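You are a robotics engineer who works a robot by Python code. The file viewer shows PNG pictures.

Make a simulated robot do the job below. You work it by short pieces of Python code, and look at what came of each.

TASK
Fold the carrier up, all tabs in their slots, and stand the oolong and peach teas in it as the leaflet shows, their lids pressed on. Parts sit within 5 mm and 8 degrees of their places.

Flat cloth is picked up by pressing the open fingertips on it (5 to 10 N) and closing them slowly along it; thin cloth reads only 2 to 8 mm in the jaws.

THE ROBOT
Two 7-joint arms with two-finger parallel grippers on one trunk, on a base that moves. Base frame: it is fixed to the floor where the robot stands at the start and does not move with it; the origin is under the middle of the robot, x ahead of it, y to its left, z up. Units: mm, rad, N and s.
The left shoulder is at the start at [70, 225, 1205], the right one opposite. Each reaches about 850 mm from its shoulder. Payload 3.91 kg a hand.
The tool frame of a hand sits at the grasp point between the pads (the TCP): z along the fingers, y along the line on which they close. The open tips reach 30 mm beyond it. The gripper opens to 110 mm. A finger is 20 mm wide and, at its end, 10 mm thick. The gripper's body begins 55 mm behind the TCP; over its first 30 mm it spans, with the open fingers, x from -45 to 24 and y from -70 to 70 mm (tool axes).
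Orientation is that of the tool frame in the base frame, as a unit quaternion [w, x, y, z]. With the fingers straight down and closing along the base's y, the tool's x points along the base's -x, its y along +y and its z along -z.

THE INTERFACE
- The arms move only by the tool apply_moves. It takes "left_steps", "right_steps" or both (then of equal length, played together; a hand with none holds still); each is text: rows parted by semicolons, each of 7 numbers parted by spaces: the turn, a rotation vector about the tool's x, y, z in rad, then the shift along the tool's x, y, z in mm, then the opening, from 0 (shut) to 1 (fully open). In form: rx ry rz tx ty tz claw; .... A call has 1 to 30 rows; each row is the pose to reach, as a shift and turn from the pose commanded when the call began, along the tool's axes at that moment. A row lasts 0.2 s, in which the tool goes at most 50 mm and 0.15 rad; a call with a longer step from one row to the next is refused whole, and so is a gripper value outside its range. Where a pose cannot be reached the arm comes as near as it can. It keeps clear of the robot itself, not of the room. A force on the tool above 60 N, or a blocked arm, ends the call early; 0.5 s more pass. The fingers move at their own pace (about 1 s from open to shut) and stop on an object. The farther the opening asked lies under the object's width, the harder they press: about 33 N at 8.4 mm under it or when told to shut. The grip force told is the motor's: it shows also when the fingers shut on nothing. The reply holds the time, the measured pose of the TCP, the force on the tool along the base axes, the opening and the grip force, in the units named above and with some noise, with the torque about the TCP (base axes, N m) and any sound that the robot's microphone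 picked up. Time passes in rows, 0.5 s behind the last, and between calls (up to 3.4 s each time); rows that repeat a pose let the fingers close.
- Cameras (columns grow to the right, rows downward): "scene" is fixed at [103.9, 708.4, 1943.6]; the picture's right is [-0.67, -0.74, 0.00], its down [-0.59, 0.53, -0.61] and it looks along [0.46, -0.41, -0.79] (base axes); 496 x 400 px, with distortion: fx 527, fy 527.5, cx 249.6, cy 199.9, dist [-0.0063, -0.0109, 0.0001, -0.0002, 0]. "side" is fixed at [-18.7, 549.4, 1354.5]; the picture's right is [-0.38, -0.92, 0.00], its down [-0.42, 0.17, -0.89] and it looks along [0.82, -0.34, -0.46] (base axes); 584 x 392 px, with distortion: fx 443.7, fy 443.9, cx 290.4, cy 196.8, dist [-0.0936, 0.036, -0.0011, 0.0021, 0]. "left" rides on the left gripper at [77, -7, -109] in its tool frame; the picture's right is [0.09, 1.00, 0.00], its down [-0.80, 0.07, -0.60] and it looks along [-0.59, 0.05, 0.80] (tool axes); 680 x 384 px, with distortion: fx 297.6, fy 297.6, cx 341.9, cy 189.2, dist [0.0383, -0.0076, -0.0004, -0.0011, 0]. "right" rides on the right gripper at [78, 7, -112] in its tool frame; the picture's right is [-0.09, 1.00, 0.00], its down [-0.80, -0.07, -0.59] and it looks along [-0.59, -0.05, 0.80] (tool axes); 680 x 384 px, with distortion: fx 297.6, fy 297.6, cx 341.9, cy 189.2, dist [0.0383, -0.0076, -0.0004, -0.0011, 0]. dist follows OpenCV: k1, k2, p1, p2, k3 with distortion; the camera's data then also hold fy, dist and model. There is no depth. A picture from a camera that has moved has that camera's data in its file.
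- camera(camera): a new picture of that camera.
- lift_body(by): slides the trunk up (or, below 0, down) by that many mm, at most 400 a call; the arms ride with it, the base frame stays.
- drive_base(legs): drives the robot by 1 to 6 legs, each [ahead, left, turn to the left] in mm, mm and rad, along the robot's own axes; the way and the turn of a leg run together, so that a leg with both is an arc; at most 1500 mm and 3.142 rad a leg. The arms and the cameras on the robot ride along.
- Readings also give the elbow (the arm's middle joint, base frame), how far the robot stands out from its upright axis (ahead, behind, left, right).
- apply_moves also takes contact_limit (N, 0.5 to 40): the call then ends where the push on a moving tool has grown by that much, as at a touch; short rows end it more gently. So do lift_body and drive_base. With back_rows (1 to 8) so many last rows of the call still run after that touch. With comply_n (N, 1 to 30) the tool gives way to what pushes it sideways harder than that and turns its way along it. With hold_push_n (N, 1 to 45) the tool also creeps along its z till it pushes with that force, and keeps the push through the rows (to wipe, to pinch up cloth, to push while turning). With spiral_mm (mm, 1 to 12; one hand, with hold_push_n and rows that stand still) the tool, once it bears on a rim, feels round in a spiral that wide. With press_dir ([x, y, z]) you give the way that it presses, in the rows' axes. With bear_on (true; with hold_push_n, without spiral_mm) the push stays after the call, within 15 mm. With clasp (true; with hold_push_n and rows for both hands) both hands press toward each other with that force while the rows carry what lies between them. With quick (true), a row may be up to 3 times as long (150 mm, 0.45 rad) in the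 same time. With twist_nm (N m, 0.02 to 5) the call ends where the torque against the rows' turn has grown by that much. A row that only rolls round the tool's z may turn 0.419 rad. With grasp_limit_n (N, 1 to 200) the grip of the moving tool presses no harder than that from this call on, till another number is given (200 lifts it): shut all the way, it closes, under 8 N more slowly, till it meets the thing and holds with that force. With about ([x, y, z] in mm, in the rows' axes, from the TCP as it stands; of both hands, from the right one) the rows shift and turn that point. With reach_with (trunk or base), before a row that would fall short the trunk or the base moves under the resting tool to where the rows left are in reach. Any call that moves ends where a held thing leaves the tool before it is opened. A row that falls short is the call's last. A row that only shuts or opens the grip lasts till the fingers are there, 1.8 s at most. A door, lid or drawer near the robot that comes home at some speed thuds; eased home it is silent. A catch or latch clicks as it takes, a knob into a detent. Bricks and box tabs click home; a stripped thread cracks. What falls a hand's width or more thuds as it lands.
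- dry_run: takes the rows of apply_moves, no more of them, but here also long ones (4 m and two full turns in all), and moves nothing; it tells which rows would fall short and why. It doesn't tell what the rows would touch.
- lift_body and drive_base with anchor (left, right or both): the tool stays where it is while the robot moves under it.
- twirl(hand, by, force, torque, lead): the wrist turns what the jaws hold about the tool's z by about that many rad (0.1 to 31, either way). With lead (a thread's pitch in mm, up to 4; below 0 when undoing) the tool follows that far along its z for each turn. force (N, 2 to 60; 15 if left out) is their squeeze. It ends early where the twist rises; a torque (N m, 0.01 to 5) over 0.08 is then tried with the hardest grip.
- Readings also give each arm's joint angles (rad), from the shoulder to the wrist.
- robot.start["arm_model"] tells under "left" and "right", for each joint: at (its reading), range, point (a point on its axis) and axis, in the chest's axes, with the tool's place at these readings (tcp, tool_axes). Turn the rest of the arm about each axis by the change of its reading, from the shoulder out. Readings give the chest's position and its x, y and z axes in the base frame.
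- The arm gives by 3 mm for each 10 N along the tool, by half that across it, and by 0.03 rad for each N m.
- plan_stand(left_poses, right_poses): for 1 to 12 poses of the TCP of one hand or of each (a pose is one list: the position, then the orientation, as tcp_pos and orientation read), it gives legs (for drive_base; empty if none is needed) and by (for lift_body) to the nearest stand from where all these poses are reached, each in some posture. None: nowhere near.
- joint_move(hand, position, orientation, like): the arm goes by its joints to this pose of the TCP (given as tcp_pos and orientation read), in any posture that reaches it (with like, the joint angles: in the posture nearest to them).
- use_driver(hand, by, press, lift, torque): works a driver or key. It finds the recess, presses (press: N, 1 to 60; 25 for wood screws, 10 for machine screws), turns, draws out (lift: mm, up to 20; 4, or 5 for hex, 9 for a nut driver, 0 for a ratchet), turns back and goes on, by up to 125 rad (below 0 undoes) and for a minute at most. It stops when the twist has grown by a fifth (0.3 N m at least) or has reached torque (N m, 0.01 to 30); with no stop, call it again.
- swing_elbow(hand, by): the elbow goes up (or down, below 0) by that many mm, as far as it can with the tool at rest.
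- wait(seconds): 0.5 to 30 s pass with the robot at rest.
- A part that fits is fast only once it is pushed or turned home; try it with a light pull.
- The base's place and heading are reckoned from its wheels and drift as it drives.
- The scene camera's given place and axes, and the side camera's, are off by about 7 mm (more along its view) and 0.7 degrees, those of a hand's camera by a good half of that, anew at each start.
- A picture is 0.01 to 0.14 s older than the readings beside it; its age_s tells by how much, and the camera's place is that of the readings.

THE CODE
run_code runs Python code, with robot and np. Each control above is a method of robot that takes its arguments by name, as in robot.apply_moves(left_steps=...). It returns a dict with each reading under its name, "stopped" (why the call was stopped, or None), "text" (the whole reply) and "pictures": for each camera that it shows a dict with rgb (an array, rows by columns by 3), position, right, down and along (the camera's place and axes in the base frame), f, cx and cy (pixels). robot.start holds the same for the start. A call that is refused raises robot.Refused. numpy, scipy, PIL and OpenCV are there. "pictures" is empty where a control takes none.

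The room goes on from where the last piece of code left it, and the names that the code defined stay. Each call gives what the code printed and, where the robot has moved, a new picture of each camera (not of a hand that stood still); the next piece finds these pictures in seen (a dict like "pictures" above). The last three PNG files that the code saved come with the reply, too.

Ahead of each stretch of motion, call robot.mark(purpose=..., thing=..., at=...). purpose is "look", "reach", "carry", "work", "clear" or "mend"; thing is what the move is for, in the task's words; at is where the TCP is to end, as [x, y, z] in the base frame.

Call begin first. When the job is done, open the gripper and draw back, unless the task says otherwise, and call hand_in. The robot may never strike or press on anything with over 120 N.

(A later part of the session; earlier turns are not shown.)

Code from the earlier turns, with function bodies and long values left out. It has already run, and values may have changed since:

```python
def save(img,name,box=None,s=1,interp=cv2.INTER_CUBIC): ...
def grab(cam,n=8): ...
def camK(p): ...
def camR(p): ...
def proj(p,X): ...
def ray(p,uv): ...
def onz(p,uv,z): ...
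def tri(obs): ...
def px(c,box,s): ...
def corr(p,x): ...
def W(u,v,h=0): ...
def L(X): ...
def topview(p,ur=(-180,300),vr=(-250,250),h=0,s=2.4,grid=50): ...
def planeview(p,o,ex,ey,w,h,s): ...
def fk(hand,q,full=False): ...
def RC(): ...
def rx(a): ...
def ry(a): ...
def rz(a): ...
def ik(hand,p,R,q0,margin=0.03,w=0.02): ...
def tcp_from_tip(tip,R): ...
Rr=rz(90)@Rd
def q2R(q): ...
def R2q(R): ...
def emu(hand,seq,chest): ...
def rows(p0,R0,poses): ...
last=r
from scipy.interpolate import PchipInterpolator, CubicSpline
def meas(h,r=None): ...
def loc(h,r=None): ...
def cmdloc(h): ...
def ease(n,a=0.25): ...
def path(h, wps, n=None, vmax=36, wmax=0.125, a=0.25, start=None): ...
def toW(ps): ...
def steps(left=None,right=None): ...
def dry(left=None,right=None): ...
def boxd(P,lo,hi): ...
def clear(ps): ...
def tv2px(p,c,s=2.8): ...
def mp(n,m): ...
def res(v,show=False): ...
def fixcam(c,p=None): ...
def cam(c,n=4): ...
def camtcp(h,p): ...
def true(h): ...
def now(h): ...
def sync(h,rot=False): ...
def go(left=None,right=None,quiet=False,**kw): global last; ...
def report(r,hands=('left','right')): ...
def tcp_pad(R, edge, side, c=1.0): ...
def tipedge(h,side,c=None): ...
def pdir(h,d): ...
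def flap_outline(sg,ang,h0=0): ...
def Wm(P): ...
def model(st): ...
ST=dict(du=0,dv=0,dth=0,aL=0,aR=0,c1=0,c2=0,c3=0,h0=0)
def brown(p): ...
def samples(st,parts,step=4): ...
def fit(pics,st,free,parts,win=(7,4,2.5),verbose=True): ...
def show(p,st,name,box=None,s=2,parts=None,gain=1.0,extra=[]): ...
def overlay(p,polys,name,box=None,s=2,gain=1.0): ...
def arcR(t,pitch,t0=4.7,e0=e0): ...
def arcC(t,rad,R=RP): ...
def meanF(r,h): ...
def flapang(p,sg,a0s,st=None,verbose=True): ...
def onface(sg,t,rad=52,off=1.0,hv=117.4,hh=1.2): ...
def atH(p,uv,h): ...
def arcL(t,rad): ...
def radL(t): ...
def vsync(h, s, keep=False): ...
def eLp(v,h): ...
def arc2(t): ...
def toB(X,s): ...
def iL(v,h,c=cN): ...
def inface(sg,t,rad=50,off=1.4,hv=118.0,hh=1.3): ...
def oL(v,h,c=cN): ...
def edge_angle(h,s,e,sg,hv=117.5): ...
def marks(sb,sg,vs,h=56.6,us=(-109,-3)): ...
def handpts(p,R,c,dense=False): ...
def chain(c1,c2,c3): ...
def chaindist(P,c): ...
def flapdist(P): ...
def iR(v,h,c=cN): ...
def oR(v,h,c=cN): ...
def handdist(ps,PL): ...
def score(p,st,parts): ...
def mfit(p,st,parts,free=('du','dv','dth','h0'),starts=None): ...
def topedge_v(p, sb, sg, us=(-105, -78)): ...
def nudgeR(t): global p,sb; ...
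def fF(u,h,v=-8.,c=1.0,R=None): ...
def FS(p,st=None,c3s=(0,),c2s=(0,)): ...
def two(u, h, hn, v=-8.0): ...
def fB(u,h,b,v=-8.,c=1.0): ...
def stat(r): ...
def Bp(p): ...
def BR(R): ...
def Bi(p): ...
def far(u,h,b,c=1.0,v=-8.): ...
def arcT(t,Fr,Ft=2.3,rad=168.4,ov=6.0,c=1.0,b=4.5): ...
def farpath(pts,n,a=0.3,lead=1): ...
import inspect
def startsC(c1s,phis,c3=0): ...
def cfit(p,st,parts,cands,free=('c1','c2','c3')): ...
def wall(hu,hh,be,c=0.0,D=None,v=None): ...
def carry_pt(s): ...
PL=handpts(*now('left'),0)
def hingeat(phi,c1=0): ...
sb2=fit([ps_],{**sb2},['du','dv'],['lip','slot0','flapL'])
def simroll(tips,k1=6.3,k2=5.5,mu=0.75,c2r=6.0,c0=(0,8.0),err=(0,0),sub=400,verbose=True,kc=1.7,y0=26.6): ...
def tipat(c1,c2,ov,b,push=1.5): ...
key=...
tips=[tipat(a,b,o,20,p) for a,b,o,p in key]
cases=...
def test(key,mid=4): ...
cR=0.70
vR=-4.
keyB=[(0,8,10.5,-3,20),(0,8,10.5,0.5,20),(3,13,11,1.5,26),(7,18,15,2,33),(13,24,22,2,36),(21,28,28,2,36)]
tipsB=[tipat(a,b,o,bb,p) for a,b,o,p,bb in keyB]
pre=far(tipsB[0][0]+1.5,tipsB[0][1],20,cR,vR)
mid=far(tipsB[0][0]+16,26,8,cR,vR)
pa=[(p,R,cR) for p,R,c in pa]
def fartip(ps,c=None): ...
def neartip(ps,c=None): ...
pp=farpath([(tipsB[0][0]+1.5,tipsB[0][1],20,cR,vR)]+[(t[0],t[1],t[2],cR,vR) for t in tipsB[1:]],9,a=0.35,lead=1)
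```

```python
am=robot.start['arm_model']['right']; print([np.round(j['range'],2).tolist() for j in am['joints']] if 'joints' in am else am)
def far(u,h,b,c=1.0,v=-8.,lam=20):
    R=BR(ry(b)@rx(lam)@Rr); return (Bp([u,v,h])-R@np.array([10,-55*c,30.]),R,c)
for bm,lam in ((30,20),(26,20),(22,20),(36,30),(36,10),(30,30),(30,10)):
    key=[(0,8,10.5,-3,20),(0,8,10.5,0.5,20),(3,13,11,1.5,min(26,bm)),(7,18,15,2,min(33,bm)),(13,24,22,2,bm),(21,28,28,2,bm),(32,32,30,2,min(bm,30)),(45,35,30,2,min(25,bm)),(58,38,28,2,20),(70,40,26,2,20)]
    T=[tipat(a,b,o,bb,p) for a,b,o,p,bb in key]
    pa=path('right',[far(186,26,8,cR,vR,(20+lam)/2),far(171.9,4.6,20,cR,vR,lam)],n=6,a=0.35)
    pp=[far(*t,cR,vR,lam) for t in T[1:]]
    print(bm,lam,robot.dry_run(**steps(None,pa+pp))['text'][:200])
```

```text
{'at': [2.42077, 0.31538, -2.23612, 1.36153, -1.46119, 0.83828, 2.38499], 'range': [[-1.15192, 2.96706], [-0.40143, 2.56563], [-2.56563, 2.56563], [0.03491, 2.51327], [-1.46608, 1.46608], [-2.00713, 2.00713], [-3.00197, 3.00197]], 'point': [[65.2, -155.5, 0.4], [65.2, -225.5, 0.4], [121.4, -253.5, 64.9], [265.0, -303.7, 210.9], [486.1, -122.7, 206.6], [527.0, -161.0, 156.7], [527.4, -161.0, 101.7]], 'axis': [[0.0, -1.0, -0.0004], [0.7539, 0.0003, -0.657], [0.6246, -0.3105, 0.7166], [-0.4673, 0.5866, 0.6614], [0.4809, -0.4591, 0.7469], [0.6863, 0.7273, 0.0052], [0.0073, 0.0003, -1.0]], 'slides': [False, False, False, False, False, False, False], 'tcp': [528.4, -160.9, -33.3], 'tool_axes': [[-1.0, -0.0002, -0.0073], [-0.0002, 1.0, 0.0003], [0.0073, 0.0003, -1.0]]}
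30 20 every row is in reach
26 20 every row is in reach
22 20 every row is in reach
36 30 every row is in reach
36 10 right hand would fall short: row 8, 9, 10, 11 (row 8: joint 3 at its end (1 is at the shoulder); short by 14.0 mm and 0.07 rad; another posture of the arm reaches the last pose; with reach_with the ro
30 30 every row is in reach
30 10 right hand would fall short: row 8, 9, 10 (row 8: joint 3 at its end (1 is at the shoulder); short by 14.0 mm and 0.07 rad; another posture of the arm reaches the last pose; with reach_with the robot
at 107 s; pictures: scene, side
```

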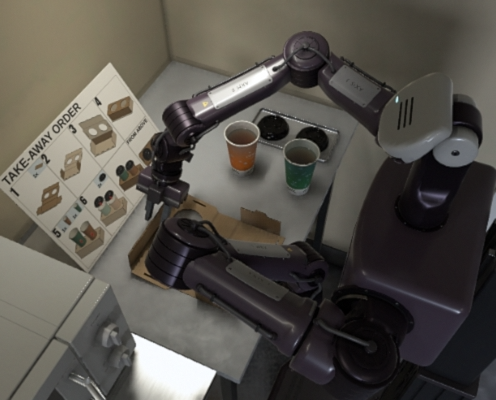

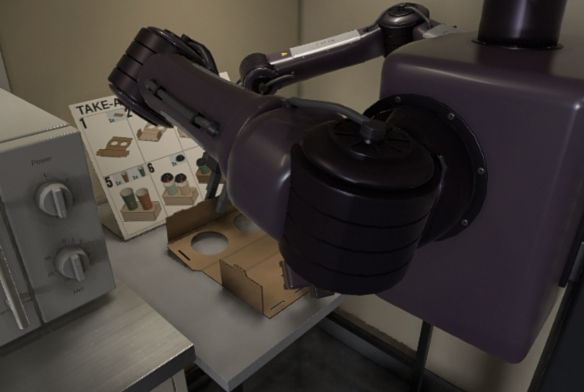

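```python
keyB=[(0,8,10.5,-3,20),(0,8,10.5,0.5,20),(3,13,11,1.5,24),(7,19,14,2,28),(13,25,20,2,30),(21,30,26,2,30)]
tipsB=[tipat(a,b,o,bb,p) for a,b,o,p,bb in keyB]; lams=[20,20,21,22,23,24]
pa=path('right',[far(189,26,8,cR,vR),far(172.2,4.8,20,cR,vR)],n=6,a=0.35); pa=[(p,R,cR) for p,R,c in pa]
def farpath2(pts,n,a=0.3):
    P=np.array(pts,float); d=np.r_[0,np.cumsum(np.maximum(np.hypot(np.hypot(*np.diff(P[:,:2],axis=0).T),np.abs(np.diff(P[:,2]))*2.5),0.1))]
    Q=PchipInterpolator(d,P)(np.clip(ease(n,a)*d[-1],0,d[-1])); return [far(*q) for q in Q],Q
pp,Q=farpath2([(172.2,4.8,20,cR,vR,20)]+[(t[0],t[1],t[2],cR,vR,l) for t,l in zip(tipsB[1:],lams[1:])],10,a=0.4)
pp=[(p,R,float(c)) for p,R,c in pp]
print(Q[:,:3].round(1).tolist())
t=robot.dry_run(**steps(None,pa+pp))['text']; print(t)
assert 'every row' in t
robot.mark(purpose='work',thing='back wall and top of the carrier',at=[float(x) for x in W(*pp[-1][0])])
r=go(right=pa+pp+[pp[-1]]*2)
ps_=cam('side'); pr_=cam('right'); pl_=cam('left')
sb2=fit([ps_],{**sb2},['du','dv'],['lip','slot0','flapL'])
s1=cfit(ps_,sb2,['topL','holeL','tslotL','frontL','backL'],[dict(c1=a,c2=p-a,c3=87) for a in (12,18,24,30) for p in (46,50,54)])
show(ps_,s1,'a.png',(140,140,340,330),4.5,gain=1.7)
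show(pr_,{**ST,**{k:s1[k] for k in ('c1','c2','c3')}},'b.png',None,1.7,gain=1.3)
```

```text
[[169.5, 5.1, 20.0], [165.8, 7.8, 20.3], [163.6, 18.5, 22.7], [159.0, 32.8, 25.8], [150.9, 47.8, 28.4], [139.7, 62.1, 29.9], [128.8, 73.7, 30.0], [120.3, 81.4, 30.0], [115.0, 85.9, 30.0], [113.1, 87.3, 30.0]]
every row is in reach
t 111.1 stopped None
left tcp [-116.9   11.7   27.3] cmd [-119.    11.1   27.9] drot [-1.26 -0.98 -0.24] F [-1.5  0.6 25.4] T [-0.23 -0.36  0.  ] w 0.1 g 23.4 elbow [-84. 229. 394.] q [ 1.75 -0.06 -2.26  2.3  -1.08 -1.19  0.22]
right tcp [ 86.   -6.9 135.1] cmd [ 84.3  -8.  133.8] drot [-0.25 -0.13  0.02] F [ 1.9  0.  -0.4] T [-0.02 -0.04  0.  ] w 76.7 g 0.5 elbow [ -88. -218.  422.] q [ 1.84  0.17 -2.15  1.   -1.24  1.16  0.96]
  > left_mean force: [-0.05, 0.11, 25.31]
  > right_mean force: [0.76, 0.6, -0.19]
{'du': -14.78, 'dv': 1.72} n 31 med 0.11
cfit {'c1': 12.52, 'c2': 43.21, 'c3': 85.18} 10.5 [[121.2, 105.4], [73.5, 144.1]]
at 111 s; pictures: scene, right, side, a.png, b.png
```

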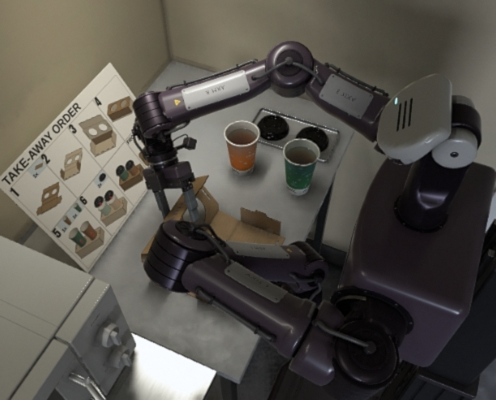

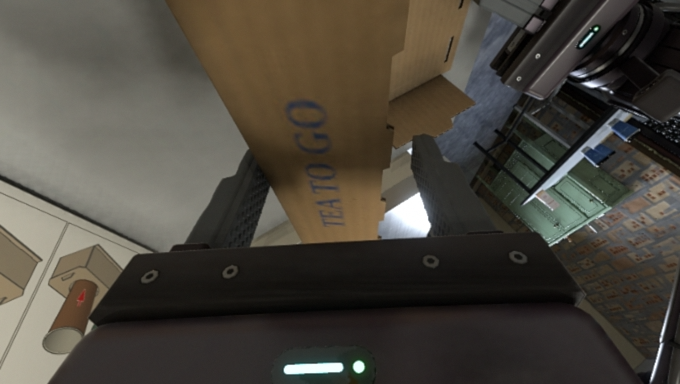

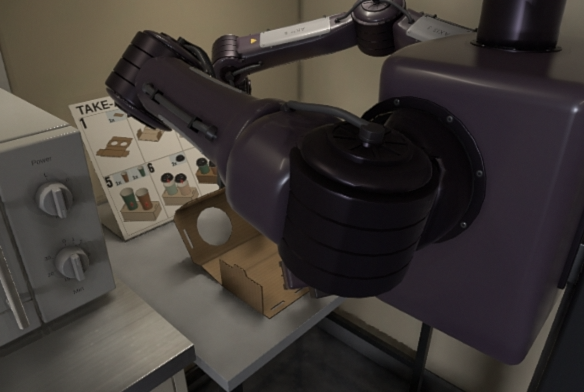

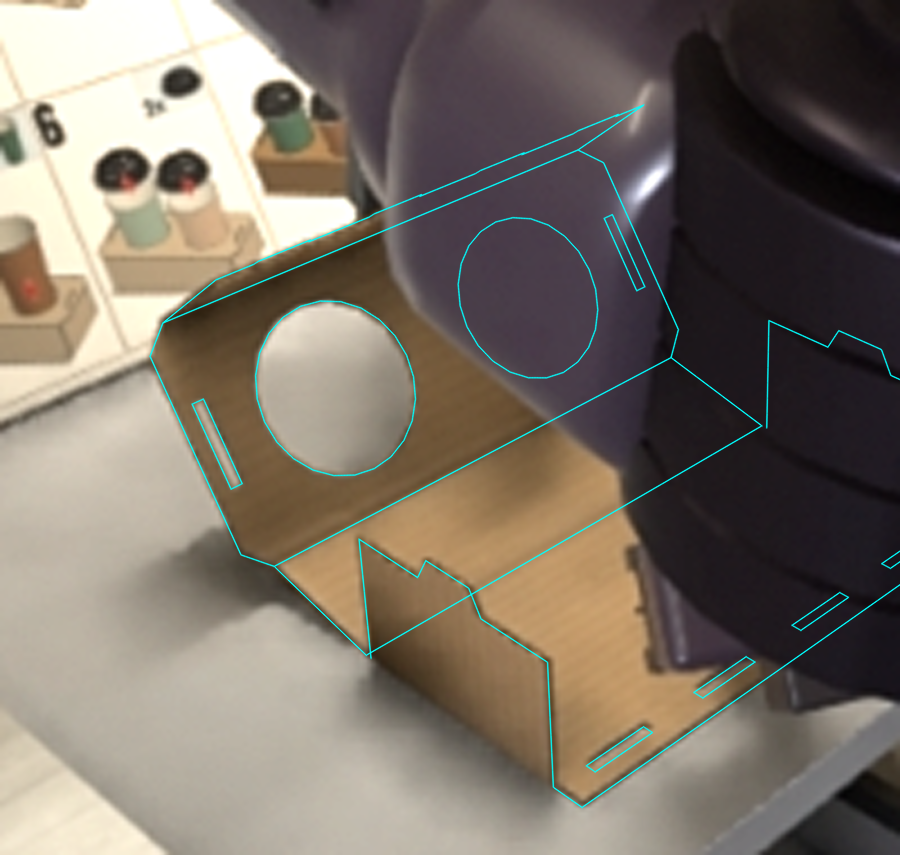

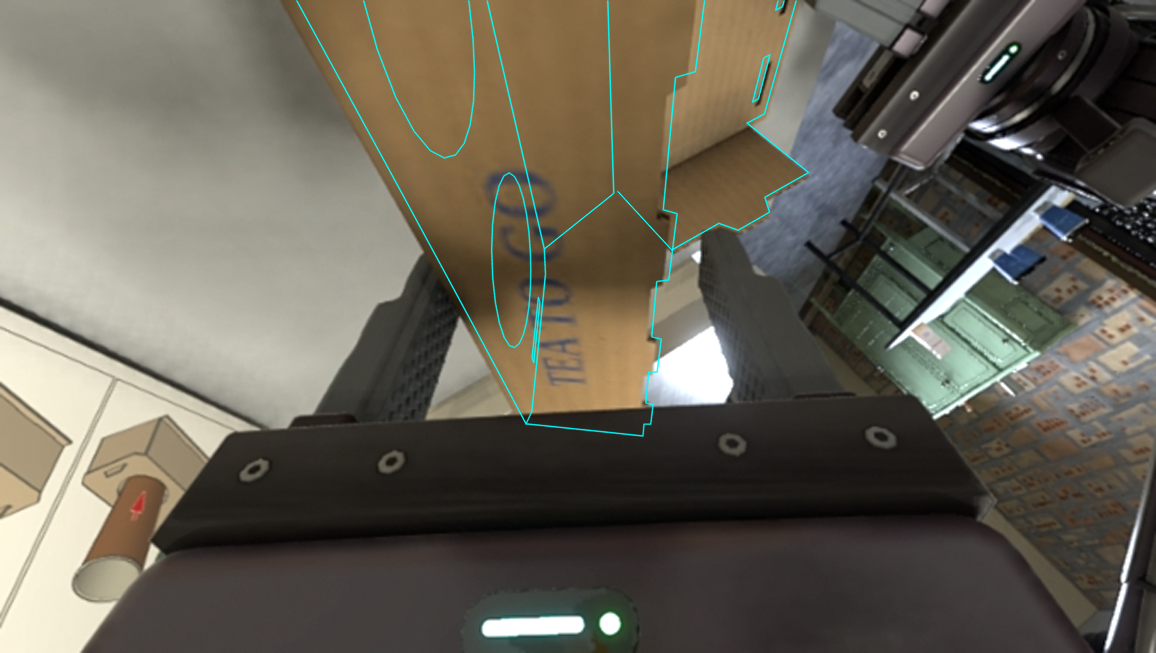

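```python
pL,RL=now('left'); print(pL,RL.round(3)); print(Bi(pL))
for x in (-10,10):
    for y in (-10,10): print(x,y,Bi(pL+RL@np.array([x,y,30])).round(1))
RLc=cmdloc('left')[1]; print((RLc).round(3))
def sweepd(p,R,c=0,c3=87,c1=90,rng=range(10,91,4)):
    P=np.array([Bi(x) for x in handpts(p,R,c)]); return [round(chaindist(P,(c1,c2,c3))) for c2 in rng]
print(list(range(10,91,4))); print(sweepd(pL,RL))
def RAz(az,el,roll=0):
    z=np.array([np.cos(np.radians(el))*np.cos(np.radians(az)),-np.cos(np.radians(el))*np.sin(np.radians(az)),-np.sin(np.radians(el))])
    up=np.array([0,0,1.]); x=up-z*(up@z); x/=np.linalg.norm(x); y=np.cross(z,x); return np.c_[x,y,z]@rz(roll)
print(RAz(30,40).round(3))
for du,dv,az,el,ro in ((-35,0,30,40,0),(-35,25,30,40,0),(-35,55,30,40,0),(-35,0,30,40,20),(-35,0,30,40,-20),(-35,55,20,40,0),(-35,55,40,40,0),(-35,0,45,40,0),(-35,0,30,30,0),(-35,0,15,40,0)):
    R=RAz(az,el,ro); tip=pL+RL@np.array([-10,0,30]); p=tip+[du,dv,-2]-R@np.array([-10,0,30])
    t=robot.dry_run(**steps([(p,R,0)],None))['text']
    print((du,dv,az,el,ro),min(sweepd(p,R)),sweepd(p,R)[5:18:2],t[:150])
```

```text
[-116.85230249   11.71614461   27.27831895] [[ 0.542 -0.504  0.673]
 [-0.307 -0.864 -0.4  ]
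 [ 0.782  0.01  -0.623]]
[-105.75989996   10.70143109   27.27831895]
-10 -10 [-86.   10.6   0.7]
-10 10 [-95.9  -6.8   0.9]
10 -10 [-75.1   4.6  16.3]
10 10 [-85.  -12.8  16.5]
[[ 0.557 -0.5    0.663]
 [-0.321 -0.866 -0.383]
 [ 0.766 -0.    -0.643]]
[10, 14, 18, 22, 26, 30, 34, 38, 42, 46, 50, 54, 58, 62, 66, 70, 74, 78, 82, 86, 90]
[24, 18, 16, 19, 23, 21, 12, 5, 6, 0, 1, 0, 1, 0, 0, 0, 0, 0, 0, 0, 0]
[[ 0.557 -0.5    0.663]
 [-0.321 -0.866 -0.383]
 [ 0.766  0.    -0.643]]
(-35, 0, 30, 40, 0) 0 [42, 32, 17, 2, 10, 7, 2] every row is in reach
(-35, 25, 30, 40, 0) 0 [42, 32, 17, 2, 10, 7, 2] every row is in reach
(-35, 55, 30, 40, 0) 0 [42, 38, 21, 9, 16, 7, 3] every row is in reach
(-35, 0, 30, 40, 20) 0 [34, 18, 1, 6, 12, 7, 1] every row is in reach
(-35, 0, 30, 40, -20) 0 [27, 35, 38, 23, 11, 11, 1] every row is in reach
(-35, 55, 20, 40, 0) 0 [47, 44, 29, 20, 22, 10, 2] left hand would fall short: row 1 (row 1: the arm would meet the robot's body; short by 15.0 mm and 0.035 rad; the last pose is in reach with the trun
(-35, 55, 40, 40, 0) 0 [38, 30, 15, 3, 6, 5, 1] every row is in reach
(-35, 0, 45, 40, 0) 0 [26, 12, 2, 0, 0, 0, 0] every row is in reach
(-35, 0, 30, 30, 0) 0 [57, 48, 31, 16, 15, 14, 2] left hand would fall short: row 1 (row 1: the arm would meet the robot's body; short by 9.0 mm and 0.035 rad; another posture of the arm reaches the l
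(-35, 0, 15, 40, 0) 1 [49, 47, 31, 23, 23, 11, 2] left hand would fall short: row 1 (row 1: the arm would meet the robot's body; short by 13.0 mm and 0.105 rad; the last pose is in reach with the trun
at 111 s; pictures: scene, side
```

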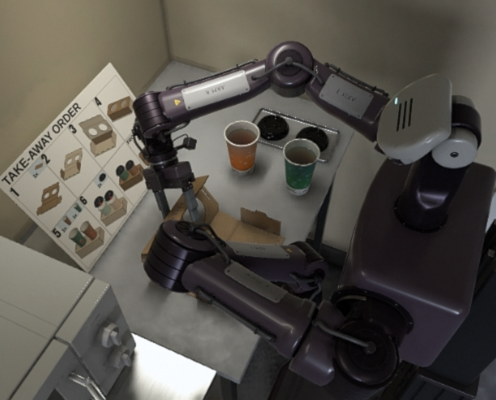

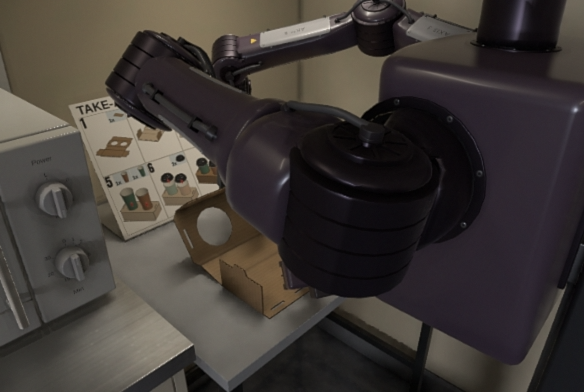

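```python
pR,RR=now('right'); tipnow=Bi(pR+RR@np.array([10,-38.4,30])); print(tipnow, Q[-1])
cases2=[dict(k1=5.5,k2=2.5),dict(k1=5.5,k2=3.8,mu=1.2),dict(k1=5.5,k2=2.5,mu=0.5),dict(k1=4.2,k2=2.5),dict(k1=5.5,k2=2.0)]
key2=[(13,43.5,35,1.5,30,0.85,24),(15,43.5,50,1.5,30,1.0,22),(22,43,58,2,29,1.0,20),(35,43,65,2,28,1.0,18),(50,42,68,2,26,1.0,17),(65,42,67,2,25,1.0,16),(80,41,64,2,25,1.0,15)]
T2=[np.array([113.1,87.3,30.])]+[tipat(a,b,o,bb,p) for a,b,o,p,bb,c,l in key2]
print(np.round(T2,1).tolist())
for kw in cases2:
    o=simroll(T2,verbose=False,sub=400,c0=(12.5,43),c2r=12,**kw)
    ds=[];dl=[]
    for t,k,row in zip(T2[1:],key2,o):
        p,R,c=far(*t,k[5],vR,k[6]); H=handpts(p,R,c); Hl=(H-p)@R; H=H[~((Hl[:,1]<-50*c)&(Hl[:,2]>-54))]
        ds.append(round(chaindist(np.array([Bi(x) for x in H]),(row[0],row[1],87)))); dl.append(round(chaindist(np.array([Bi(x) for x in PL]),(row[0],row[1],87))))
    print(kw,'c1',o[:,0].round(0),'c2',o[:,1].round(0),'ov',o[:,2].round(0),'F',o[-1,3:5].round(1),'\n    hand-board',ds,'left-board',dl)
pp,Q2=farpath2([(113.1,87.3,30,0.7,vR,24)]+[(*t,k[5],vR,k[6]) for t,k in zip(T2[1:],key2)],12,a=0.3)
pp=[(p,R,float(c)) for p,R,c in pp]
print(clear(pp),handdist(pp,PL)); print(robot.dry_run(**steps(None,pp))['text'])
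```

```text
[114.89757852  -3.11382524  88.68618978] [113.13057699  87.3292856   30.           0.7         -4.          24.        ]
[[113.1, 87.3, 30.0], [103.0, 77.6, 30.0], [91.7, 68.8, 30.0], [78.3, 72.8, 29.0], [58.8, 81.7, 28.0], [36.9, 91.3, 26.0], [12.1, 98.7, 25.0], [-14.4, 101.5, 25.0]]
{'k1': 5.5, 'k2': 2.5} c1 [12. 13. 16. 20. 30. 38. 41.] c2 [45. 47. 55. 68. 75. 84. 94.] ov [35. 48. 53. 52. 50. 41. 26.] F [-2.2 -0.3] 
    hand-board [32, 24, 25, 31, 30, 48, 71] left-board [76, 76, 76, 76, 74, 40, 18]
{'k1': 5.5, 'k2': 3.8, 'mu': 1.2} c1 [14. 15. 17. 21. 31. 45. 59.] c2 [43. 44. 51. 67. 73. 74. 74.] ov [35. 50. 54. 52. 51. 49. 45.] F [-3.2  0.4] 
    hand-board [31, 21, 23, 31, 29, 39, 56] left-board [76, 76, 76, 76, 76, 43, 13]
{'k1': 5.5, 'k2': 2.5, 'mu': 0.5} c1 [13. 14. 18. 23. 32. 37. 38.] c2 [44. 46. 51. 64. 72. 84. 97.] ov [35. 49. 55. 55. 52. 40. 23.] F [-1.9 -0.6] 
    hand-board [32, 23, 23, 28, 29, 49, 72] left-board [76, 76, 76, 76, 76, 40, 20]
{'k1': 4.2, 'k2': 2.5} c1 [14. 15. 19. 24. 35. 47. 57.] c2 [43. 44. 49. 62. 69. 72. 77.] ov [36. 50. 56. 56. 54. 51. 43.] F [-2.3 -0.3] 
    hand-board [31, 21, 22, 27, 27, 37, 59] left-board [76, 76, 76, 76, 75, 44, 12]
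{'k1': 5.5, 'k2': 2.0} c1 [12. 12. 14. 18. 27. 31. 31.] c2 [ 45.  48.  58.  71.  79.  91. 103.] ov [35. 48. 51. 50. 46. 34. 16.] F [-1.7 -0.2] 
    hand-board [31, 24, 27, 32, 32, 56, 74] left-board [76, 76, 76, 76, 72, 39, 26]
{'mw': 263, 'counter': 252, 'table': 69, 'leaflet': 142, 'wall': 446, 'green': 149, 'orange': 88} 7
every row is in reach
at 111 s; pictures: scene, side
```

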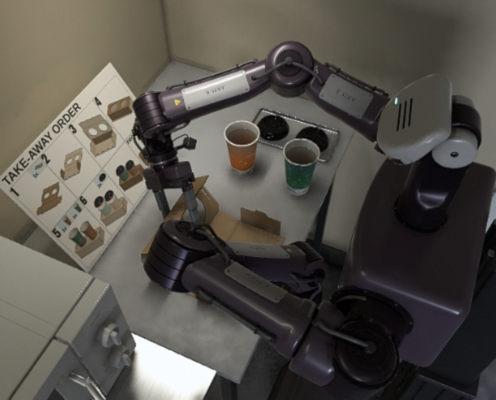

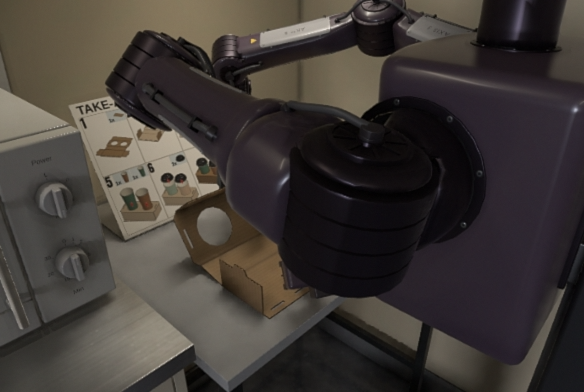

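```python
OV=60.; cG=63.5/110
def gtop(c1,c2,lam=20,c=cG,ov=None,comp=0.0,cl=0.0):
    # hand pose that holds the top with the far finger lying along its outer face
    ov=OV if ov is None else ov
    a1=np.radians(c1); phi=c1+c2; a2=np.radians(phi); P2=np.array([0,1.4])+(60.7-comp)*np.array([np.cos(a1),np.sin(a1)]); d=np.array([np.cos(a2),np.sin(a2)]); no=np.array([d[1],-d[0]])
    t=P2+(111.4-ov)*d+1.4*no; p,R,_=far(t[0],t[1],90-phi,c,vR,lam); return (p,R,cl)
g0=gtop(14,46,22,cl=0.7)
sl_=path('right',[g0],n=5,a=0.35)
def boardd(ps,cs):
    out=[]
    for (p,R,c),cc in zip(ps,cs):
        H=handpts(p,R,cG); Hl=(H-p)@R; H=H[Hl[:,2]<-54]; out.append(round(chaindist(np.array([Bi(x) for x in H]),(*cc,87))))
    return out
for c2e,lam in ((15,22),(8,22),(15,28),(20,28)):
    cs=[(14+78*s,46+(c2e-46)*s) for s in ease(11,0.3)]
    up=[gtop(*c,22+(lam-22)*s,cl=cG) for c,s in zip(cs,ease(11,0.3))]
    print(c2e,lam,handdist(up,PL),boardd(up[::5],cs[::5]),robot.dry_run(**steps(None,sl_+up))['text'][:160])
print(fartip(sl_).round(1))
```

```text
15 22 6 [12, 12, 12] every row is in reach
8 22 14 [12, 12, 12] every row is in reach
15 28 8 [12, 9, 7] every row is in reach
20 28 4 [12, 9, 7] every row is in reach
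[[111.2  -4.   84.6]
 [105.7  -4.   76.7]
 [ 99.1  -4.   67.2]
 [ 93.5  -4.   59.2]
 [ 91.7  -4.   56.5]]
at 111 s; pictures: scene, side
```

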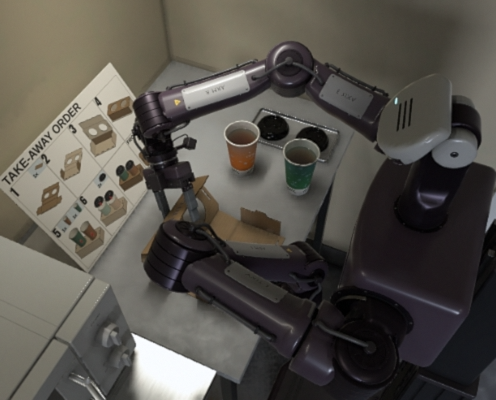

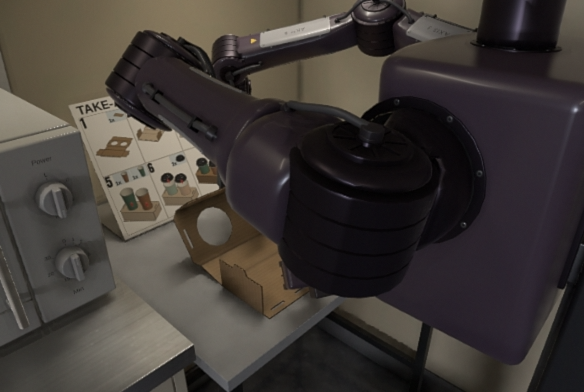

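```python
robot.mark(purpose='reach',thing='top of the carrier',at=[float(x) for x in W(*g0[0])])
gc=(g0[0],g0[1],0.0)
r=go(right=sl_+[gc,gc,gc],grasp_limit_n=15)
ps_=cam('side'); pr_=cam('right'); pl_=cam('left')
sb2=fit([ps_],{**sb2},['du','dv'],['lip','slot0','flapL'])
s1=cfit(ps_,sb2,['topL','holeL','tslotL','frontL','backL'],[dict(c1=a,c2=p-a,c3=87) for a in (10,14,18) for p in (56,60)])
show(ps_,s1,'a.png',(140,140,340,330),4.5,gain=1.7)
pR,RR=now('right'); print(Bi(pR+RR@np.array([10,-last['right_gripper_width']/2,30])))
```

```text
t 114.3 stopped None
left tcp [-116.8   11.6   27.3] cmd [-119.    11.1   27.9] drot [-1.29 -0.96 -0.26] F [-0.9 -1.1 25.5] T [-0.24 -0.38 -0.01] w 0.1 g 23.5 elbow [-84. 229. 394.] q [ 1.75 -0.06 -2.26  2.3  -1.08 -1.19  0.22]
right tcp [ 64.7  -6.4 104.8] cmd [ 62.8  -6.7 103.1] drot [ 0.12 -0.43 -0.12] F [ 2.5  1.3 -0.3] T [-0.07 -0.15 -0.05] w 61.8 g 15.1 elbow [ -87. -242.  406.] q [ 1.78  0.24 -2.06  1.12 -1.23  1.    1.02]
  > left_mean force: [-0.42, -0.52, 25.44]
  > right_mean force: [1.62, 2.03, -0.13]
{'du': -14.79, 'dv': 1.74} n 31 med 0.11
cfit {'c1': 12.98, 'c2': 48.36, 'c3': 86.11} 11.2 [[111.9, 111.5], [60.1, 144.5]]
[87.24790143 -3.6548896  62.11758895]
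at 114 s; pictures: scene, right, side, a.png
```

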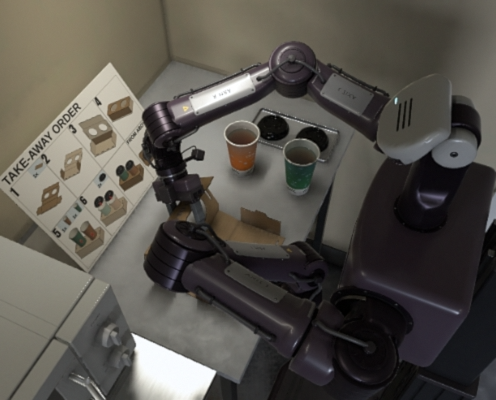

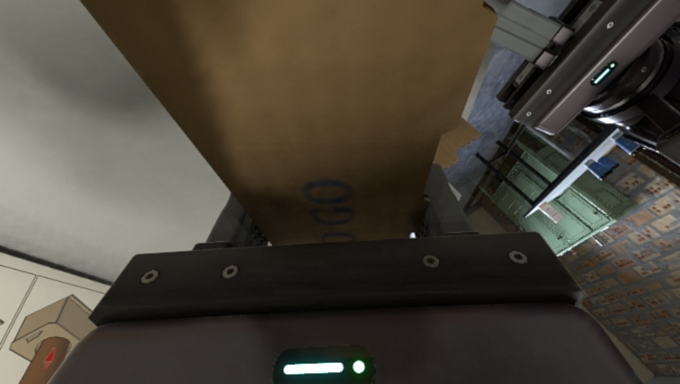

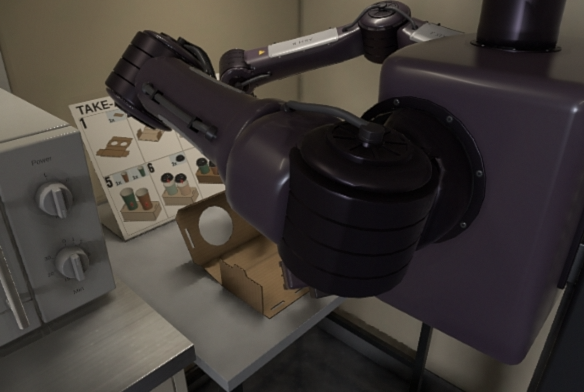

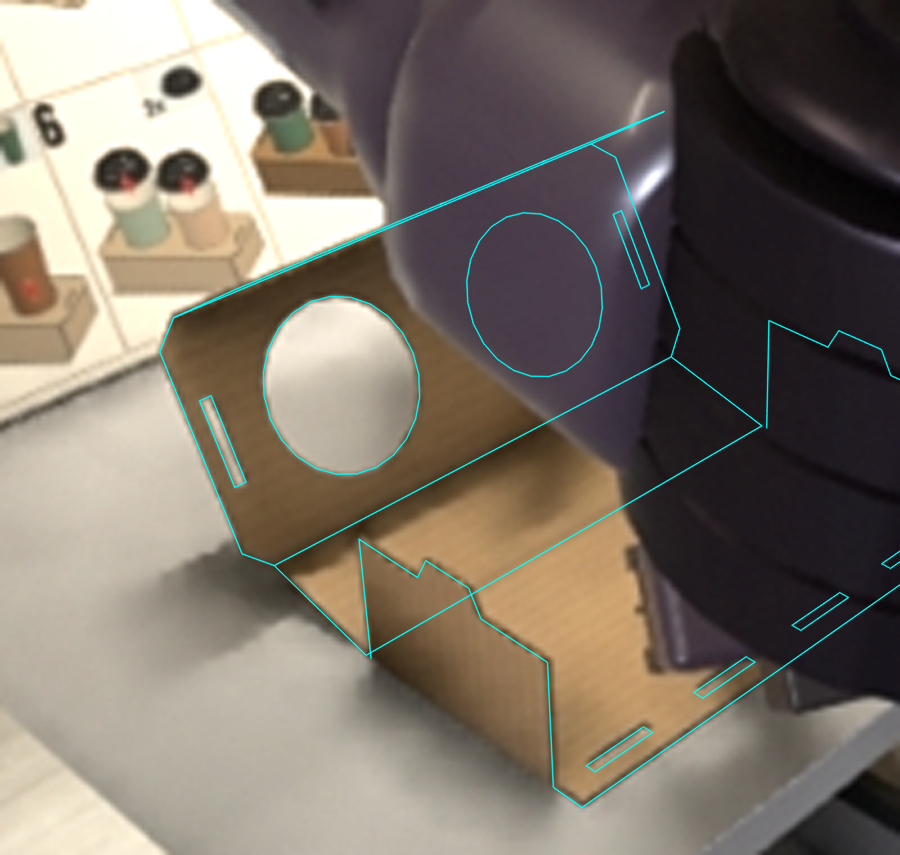

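```python
S=ease(12,0.3)
cs=[(14+79*s,46+(4-46)*s) for s in S]
up=[gtop(*c,22,cl=0.0) for c in cs]
print(handdist([(p,R,0.57) for p,R,c in up],PL))
robot.mark(purpose='work',thing='back wall of the carrier',at=[float(x) for x in W(*up[-1][0])])
r=go(right=up+[up[-1]]*2)
ps_=cam('side'); pr_=cam('right'); pl_=cam('left')
sb2=fit([ps_],{**sb2},['du','dv'],['lip','slot0','flapL'])
s1=cfit(ps_,sb2,['topL','holeL','tslotL','frontL','backL'],[dict(c1=a,c2=p-a,c3=87) for a in (82,86,90) for p in (94,98)])
show(ps_,s1,'a.png',(160,110,360,330),4.2,gain=1.7)
show(pl_,{**ST,**{k:s1[k] for k in ('c1','c2','c3')}},'c.png',None,1.7,gain=1.4)
pR,RR=now('right'); print(Bi(pR+RR@np.array([10,-last['right_gripper_width']/2,30])))
```

```text
13
t 117.2 stopped None
left tcp [-117.2   11.6   27.3] cmd [-119.    11.1   27.9] drot [-1.2  -1.05 -0.27] F [ 0.5  1.1 26.7] T [-0.22 -0.38  0.01] w 0.1 g 23.3 elbow [-83. 227. 397.] q [ 1.75 -0.07 -2.28  2.29 -1.06 -1.19  0.22]
right tcp [-51.3  -6.1 144.9] cmd [-54.7  -5.5 140.7] drot [ 0.1  -1.24 -0.39] F [4.3 1.1 3.7] T [ 0.22 -0.56 -0.11] w 62.1 g 16.4 elbow [-155. -384.  425.] q [ 1.89  0.76 -1.8   2.23 -1.03  0.07  1.49]
  > left_mean force: [-0.09, 0.22, 26.27]
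  > right_mean force: [2.33, 3.61, 4.19]
{'du': -14.5, 'dv': 1.48} n 74 med 0.24
cfit {'c1': 89.04, 'c2': 9.21, 'c3': 86.4} 8.1 [[-14.8, 170.9], [-76.0, 165.9]]
[ -4.769913    -4.70455069 118.11139346]
at 117 s; pictures: scene, right, side, a.png, c.png
```

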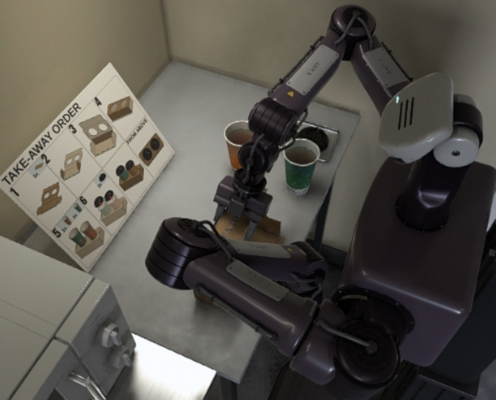

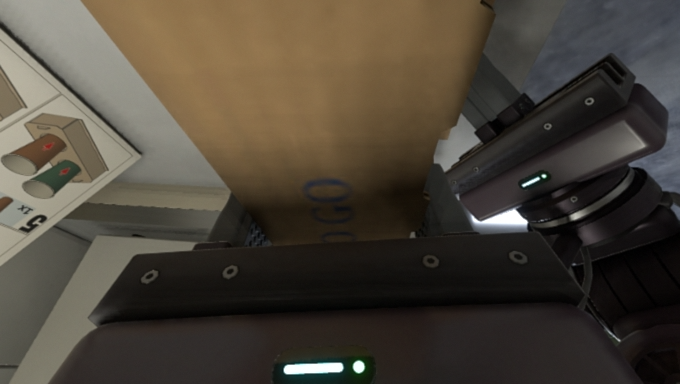

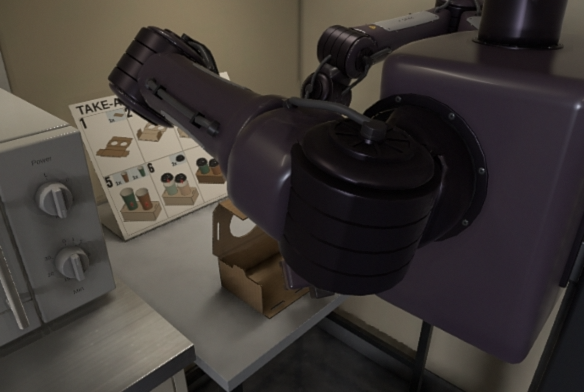

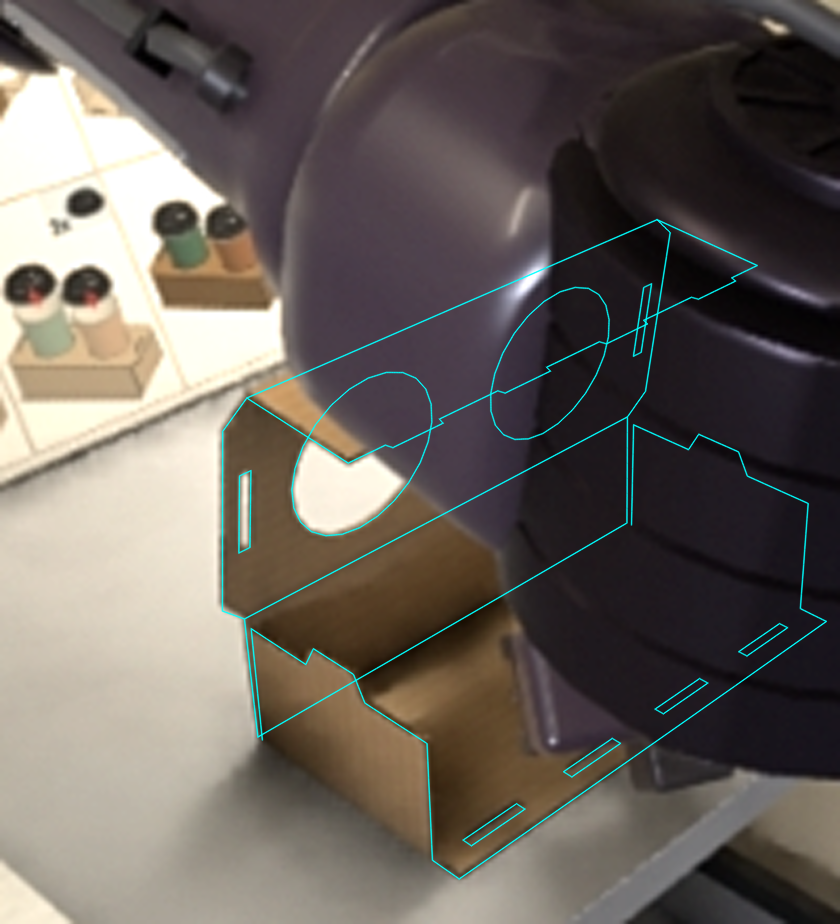

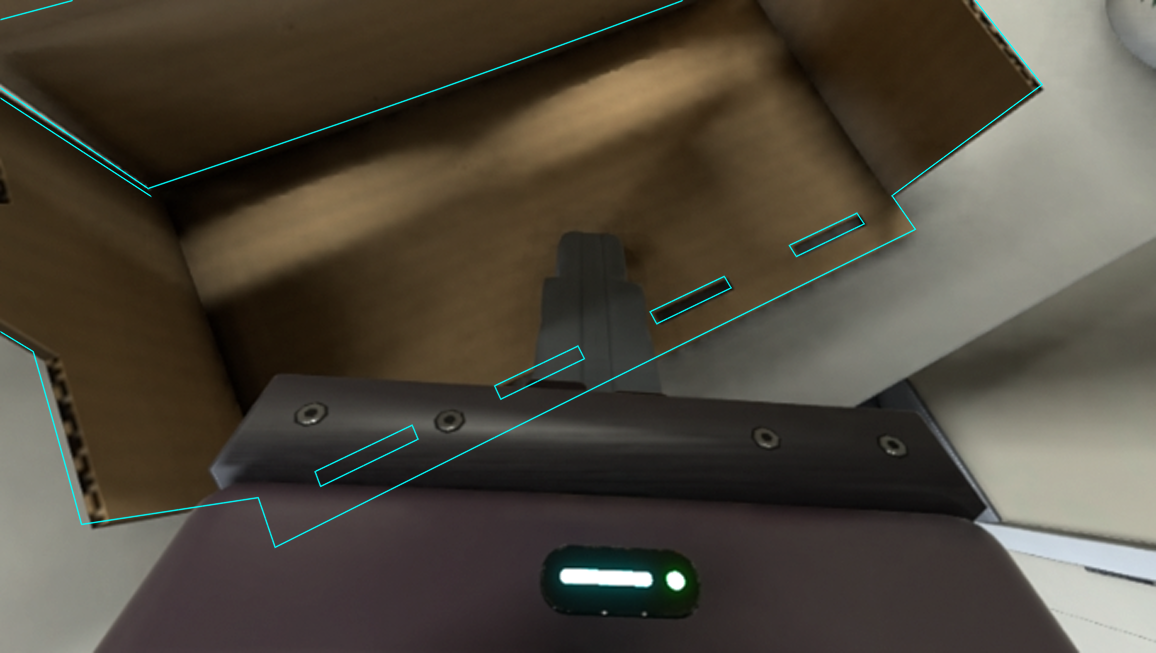

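```python
src=inspect.getsource(simroll).replace("c2r=6.0,","c2r=6.0,c1r=0.0,").replace("tr=np.array([0,c2r])","tr=np.array([c1r,c2r],float)").replace("min(max(th[0],0),90)","min(max(th[0],0),91.5)")
exec(src)
cases3=[dict(k1=4.0,k2=2.4),dict(k1=5.0,k2=2.0),dict(k1=4.0,k2=3.0,mu=1.1),dict(k1=4.0,k2=2.4,mu=0.5),dict(k1=5.0,k2=2.0,mu=1.1)]
def test3(key):
    T=[np.array([-4.8-2.5,118.1,-7.])]+[tipat(a,b,o,bb,p) for a,b,o,p,bb in key]
    print(np.round(T,0)[:,:2].tolist())
    for kw in cases3:
        o=simroll(T,verbose=False,sub=600,c0=(89,9.5),c2r=13,c1r=43.7,**kw)
        print(kw,'\n   c1',o[:,0].round(0),'c2',o[:,1].round(0),'s',(111.4-o[:,2]).round(0),'F',o[-1,3:5].round(1))
    return T
print('keep s'); test3([(85,15,55,1.5,10),(80,30,55,1.5,20),(82,42,55,1.5,20),(86,52,55,1.5,20),(90,62,55,1.5,15),(91,72,55,1.5,10),(91,78,55,1.5,10)])
print('slide in'); test3([(82,15,62,1.5,10),(72,32,75,1.5,25),(68,42,85,1.5,28),(78,45,85,1.5,25),(88,52,83,1.5,20),(91,65,81,1.5,15),(91,78,80,1.5,10)])
```

```text
keep s
[[-7.0, 118.0], [-5.0, 117.0], [-9.0, 114.0], [-23.0, 108.0], [-38.0, 100.0], [-50.0, 88.0], [-55.0, 78.0], [-56.0, 73.0]]
{'k1': 4.0, 'k2': 2.4} 
   c1 [82. 80. 81. 85. 89. 90. 90.] c2 [23. 32. 45. 54. 64. 74. 80.] s [58. 57. 57. 57. 58. 58. 58.] F [-1.1 -1.9]
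{'k1': 5.0, 'k2': 2.0} 
   c1 [79. 77. 79. 82. 84. 84. 84.] c2 [27. 36. 49. 59. 71. 82. 87.] s [58. 58. 59. 60. 63. 64. 64.] F [-1.4 -1.3]
{'k1': 4.0, 'k2': 3.0, 'mu': 1.1} 
   c1 [82. 81. 82. 86. 90. 91. 91.] c2 [21. 29. 42. 52. 63. 72. 78.] s [57. 56. 56. 56. 57. 57. 57.] F [-0.5 -2.5]
{'k1': 4.0, 'k2': 2.4, 'mu': 0.5} 
   c1 [81. 79. 81. 85. 89. 90. 90.] c2 [23. 32. 44. 54. 64. 74. 80.] s [58. 57. 57. 57. 58. 58. 58.] F [-1.1 -1.9]
{'k1': 5.0, 'k2': 2.0, 'mu': 1.1} 
   c1 [80. 77. 79. 83. 87. 88. 88.] c2 [26. 36. 48. 57. 67. 77. 83.] s [58. 58. 59. 59. 60. 60. 60.] F [-2.  -1.3]
slide in
[[-7.0, 118.0], [2.0, 111.0], [10.0, 94.0], [14.0, 82.0], [-2.0, 83.0], [-20.0, 80.0], [-29.0, 74.0], [-32.0, 68.0]]
{'k1': 4.0, 'k2': 2.4} 
   c1 [79. 75. 73. 82. 92. 92. 92.] c2 [23. 27. 27. 34. 41. 62. 76.] s [50. 35. 23. 24. 26. 30. 31.] F [-3.9 -3.3]
{'k1': 5.0, 'k2': 2.0} 
   c1 [76. 71. 70. 78. 89. 92. 92.] c2 [28. 35. 37. 45. 50. 63. 76.] s [52. 37. 25. 27. 28. 30. 31.] F [-3.3 -2.9]
{'k1': 4.0, 'k2': 3.0, 'mu': 1.1} 
   c1 [79. 75. 74. 82. 92. 92. 92.] c2 [22. 26. 26. 32. 39. 61. 75.] s [50. 35. 23. 24. 26. 30. 31.] F [-6.4 -3.5]
{'k1': 4.0, 'k2': 2.4, 'mu': 0.5} 
   c1 [79. 75. 74. 82. 92. 92. 92.] c2 [23. 26. 26. 32. 40. 62. 76.] s [50. 35. 23. 24. 26. 30. 31.] F [-3.  -3.6]
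{'k1': 5.0, 'k2': 2.0, 'mu': 1.1} 
   c1 [76. 70. 66. 73. 85. 90. 92.] c2 [29. 38. 45. 56. 59. 65. 76.] s [52. 38. 28. 30. 31. 31. 31.] F [-2.5 -3.1]
at 117 s; pictures: none, as the robot has not moved
```

```python
pLc,RLc=cmdloc('left'); cor=np.array([-10,-10,30.])
def leftpose(du,dv,dh,az,el,ro):
    R=RAz(az,el,ro); return (pLc+RLc@cor+[du,dv,dh]-R@cor,R,0)
off=now('left')[0]-pLc; print(off)
for du,dv,az,el,ro in ((-43,-8,30,40,-20),(-43,-8,30,40,-12),(-43,-8,33,40,-20),(-43,-8,30,43,-20),(-50,-8,30,40,-20),(-50,-8,33,42,-20),(-56,-8,33,42,-20),(-43,48,30,40,-20)):
    tg=leftpose(du,dv,0,az,el,ro); ps=path('left',[tg],n=6)
    t=robot.dry_run(**steps(ps,None))['text']; p=tg[0]+off+[0,0,-2.8]
    print((du,dv,az,el,ro),sweepd(p,tg[1],rng=range(40,91,5)),[Bi(p+tg[1]@np.array([x,y,30])).round(0).tolist() for x,y in ((-10,-10),(10,-10))],handdist([(*now('right'),0.57)],handpts(p,tg[1],0)),clear([(p,tg[1],0)])['counter'],t[:130])
```

```text
[ 1.81575049  0.47227571 -0.59037672]
(-43, -8, 30, 40, -20) [42, 43, 33, 24, 18, 19, 14, 8, 2, 1, 3] [[-130.0, 3.0, -2.0], [-116.0, 3.0, 12.0]] 40 165 left hand would fall short: row 5, 6 (row 5: the arm would meet the robot's body; short by 5.0 mm and 0.035 rad; the last pose is 
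(-43, -8, 30, 40, -12) [45, 36, 26, 17, 14, 19, 15, 8, 4, 1, 4] [[-130.0, 3.0, -2.0], [-117.0, 0.0, 13.0]] 43 168 left hand would fall short: row 5, 6 (row 5: the arm would meet the robot's body; short by 6.0 mm and 0.035 rad; the last pose is 
(-43, -8, 33, 40, -20) [40, 40, 31, 21, 14, 15, 14, 8, 3, 1, 3] [[-130.0, 3.0, -2.0], [-116.0, 2.0, 12.0]] 39 160 left hand would fall short: row 5, 6 (row 5: the arm would meet the robot's body; short by 4.0 mm and 0.035 rad; the last pose is 
(-43, -8, 30, 43, -20) [39, 39, 29, 20, 15, 18, 13, 7, 2, 0, 2] [[-130.0, 3.0, -2.0], [-115.0, 2.0, 11.0]] 30 167 left hand would fall short: row 5, 6 (row 5: the arm would meet the robot's body; short by 4.0 mm and 0.035 rad; the last pose is 
(-50, -8, 30, 40, -20) [46, 48, 38, 30, 25, 26, 19, 13, 7, 5, 10] [[-137.0, 3.0, -2.0], [-123.0, 3.0, 12.0]] 46 167 left hand would fall short: row 5, 6 (row 5: the arm would meet the robot's body; short by 11.0 mm and 0.087 rad; the last pose is
(-50, -8, 33, 42, -20) [42, 42, 32, 24, 18, 20, 18, 12, 7, 4, 10] [[-137.0, 3.0, -2.0], [-122.0, 2.0, 12.0]] 39 164 left hand would fall short: row 5, 6 (row 5: the arm would meet the robot's body; short by 9.0 mm and 0.07 rad; the last pose is i
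(-56, -8, 33, 42, -20) [46, 46, 37, 29, 24, 26, 22, 16, 12, 10, 16] [[-143.0, 3.0, -2.0], [-128.0, 2.0, 12.0]] 45 166 left hand would fall short: row 4, 5, 6 (row 4: the arm would meet the robot's body; short by 4.0 mm and 0.017 rad; the last pose 
(-43, 48, 30, 40, -20) [42, 44, 35, 27, 24, 22, 15, 8, 3, 1, 4] [[-130.0, 59.0, -2.0], [-116.0, 59.0, 12.0]] 73 113 left hand would fall short: row 5, 6 (row 5: the arm would meet the robot's body; short by 7.0 mm and 0.035 rad; the last pose is
at 117 s; pictures: scene, side
```

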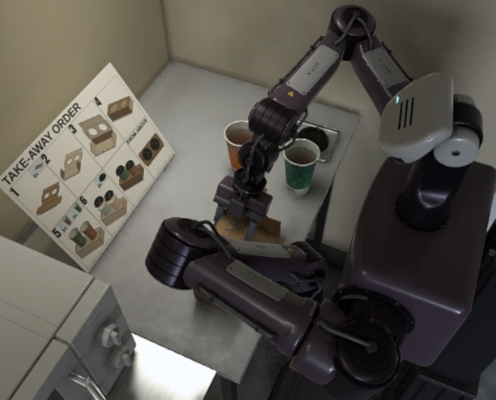

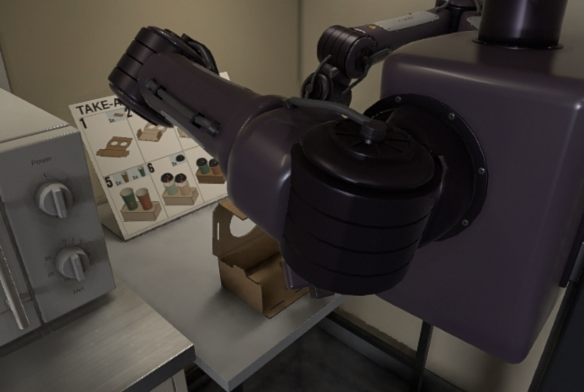

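```python
print(t)
print(last['stands out'], L(last['chest position']))
for az,el,ro in ((40,40,-20),(45,40,-35),(45,45,-35),(50,40,-45),(55,40,-50),(60,40,-60),(40,50,-30),(45,35,-40)):
    out=[]
    for du in (-43,-56):
        tg=leftpose(du,-8,0,az,el,ro); ps=path('left',[tg],n=8)
        t=robot.dry_run(**steps(ps,None))['text']; out.append('ok' if 'every' in t else t[t.find('(row'):][:75])
    tg=leftpose(-43,-8,0,az,el,ro); p=tg[0]+off+[0,0,-2.8]; cl=clear([(p,tg[1],0)])
    print((az,el,ro),sweepd(p,tg[1],rng=range(40,81,5)),[Bi(p+tg[1]@np.array([x,y,30])).round(0).tolist() for x,y in ((10,-10),)],handdist([(*now('right'),0.57)],handpts(p,tg[1],0)),cl['counter'],cl['table'],out)
```

```text
left hand would fall short: row 5, 6 (row 5: the arm would meet the robot's body; short by 7.0 mm and 0.035 rad; the last pose is in reach with the trunk moved by 50.0 mm; with reach_with the robot looks for a place from which the rows are in reach)
[444.0, 265.0, 287.0, 489.0] [-445.84641737   35.47387355  356.02340274]
(40, 40, -20) [35, 30, 22, 13, 5, 5, 10, 7, 3] [[-116.0, 0.0, 12.0]] 37 150 1 ['ok', "(row 6: the arm would meet the robot's body; short by 9.0 mm and 0.052 rad;"]
(45, 40, -35) [16, 20, 22, 20, 13, 7, 5, 5, 1] [[-114.0, 4.0, 10.0]] 43 137 1 ['ok', 'ok']
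(45, 45, -35) [14, 17, 18, 14, 7, 1, 4, 4, 1] [[-113.0, 3.0, 9.0]] 31 144 1 ['ok', 'ok']
(50, 40, -45) [1, 4, 7, 8, 10, 7, 5, 3, 0] [[-113.0, 5.0, 8.0]] 59 127 1 ['ok', 'ok']
(55, 40, -50) [1, 3, 4, 3, 5, 5, 1, 1, 0] [[-112.0, 5.0, 7.0]] 64 122 1 ['ok', 'ok']
(60, 40, -60) [1, 2, 4, 2, 0, 1, 0, 0, 0] [[-111.0, 6.0, 5.0]] 64 116 1 ['ok', 'ok']
(40, 50, -30) [18, 20, 16, 8, 3, 4, 7, 3, 0] [[-113.0, 2.0, 9.0]] 14 158 1 ['ok', 'ok']
(45, 35, -40) [12, 17, 20, 22, 21, 16, 11, 4, 2] [[-114.0, 6.0, 10.0]] 64 129 1 ['ok', 'ok']
at 117 s; pictures: scene, side
```

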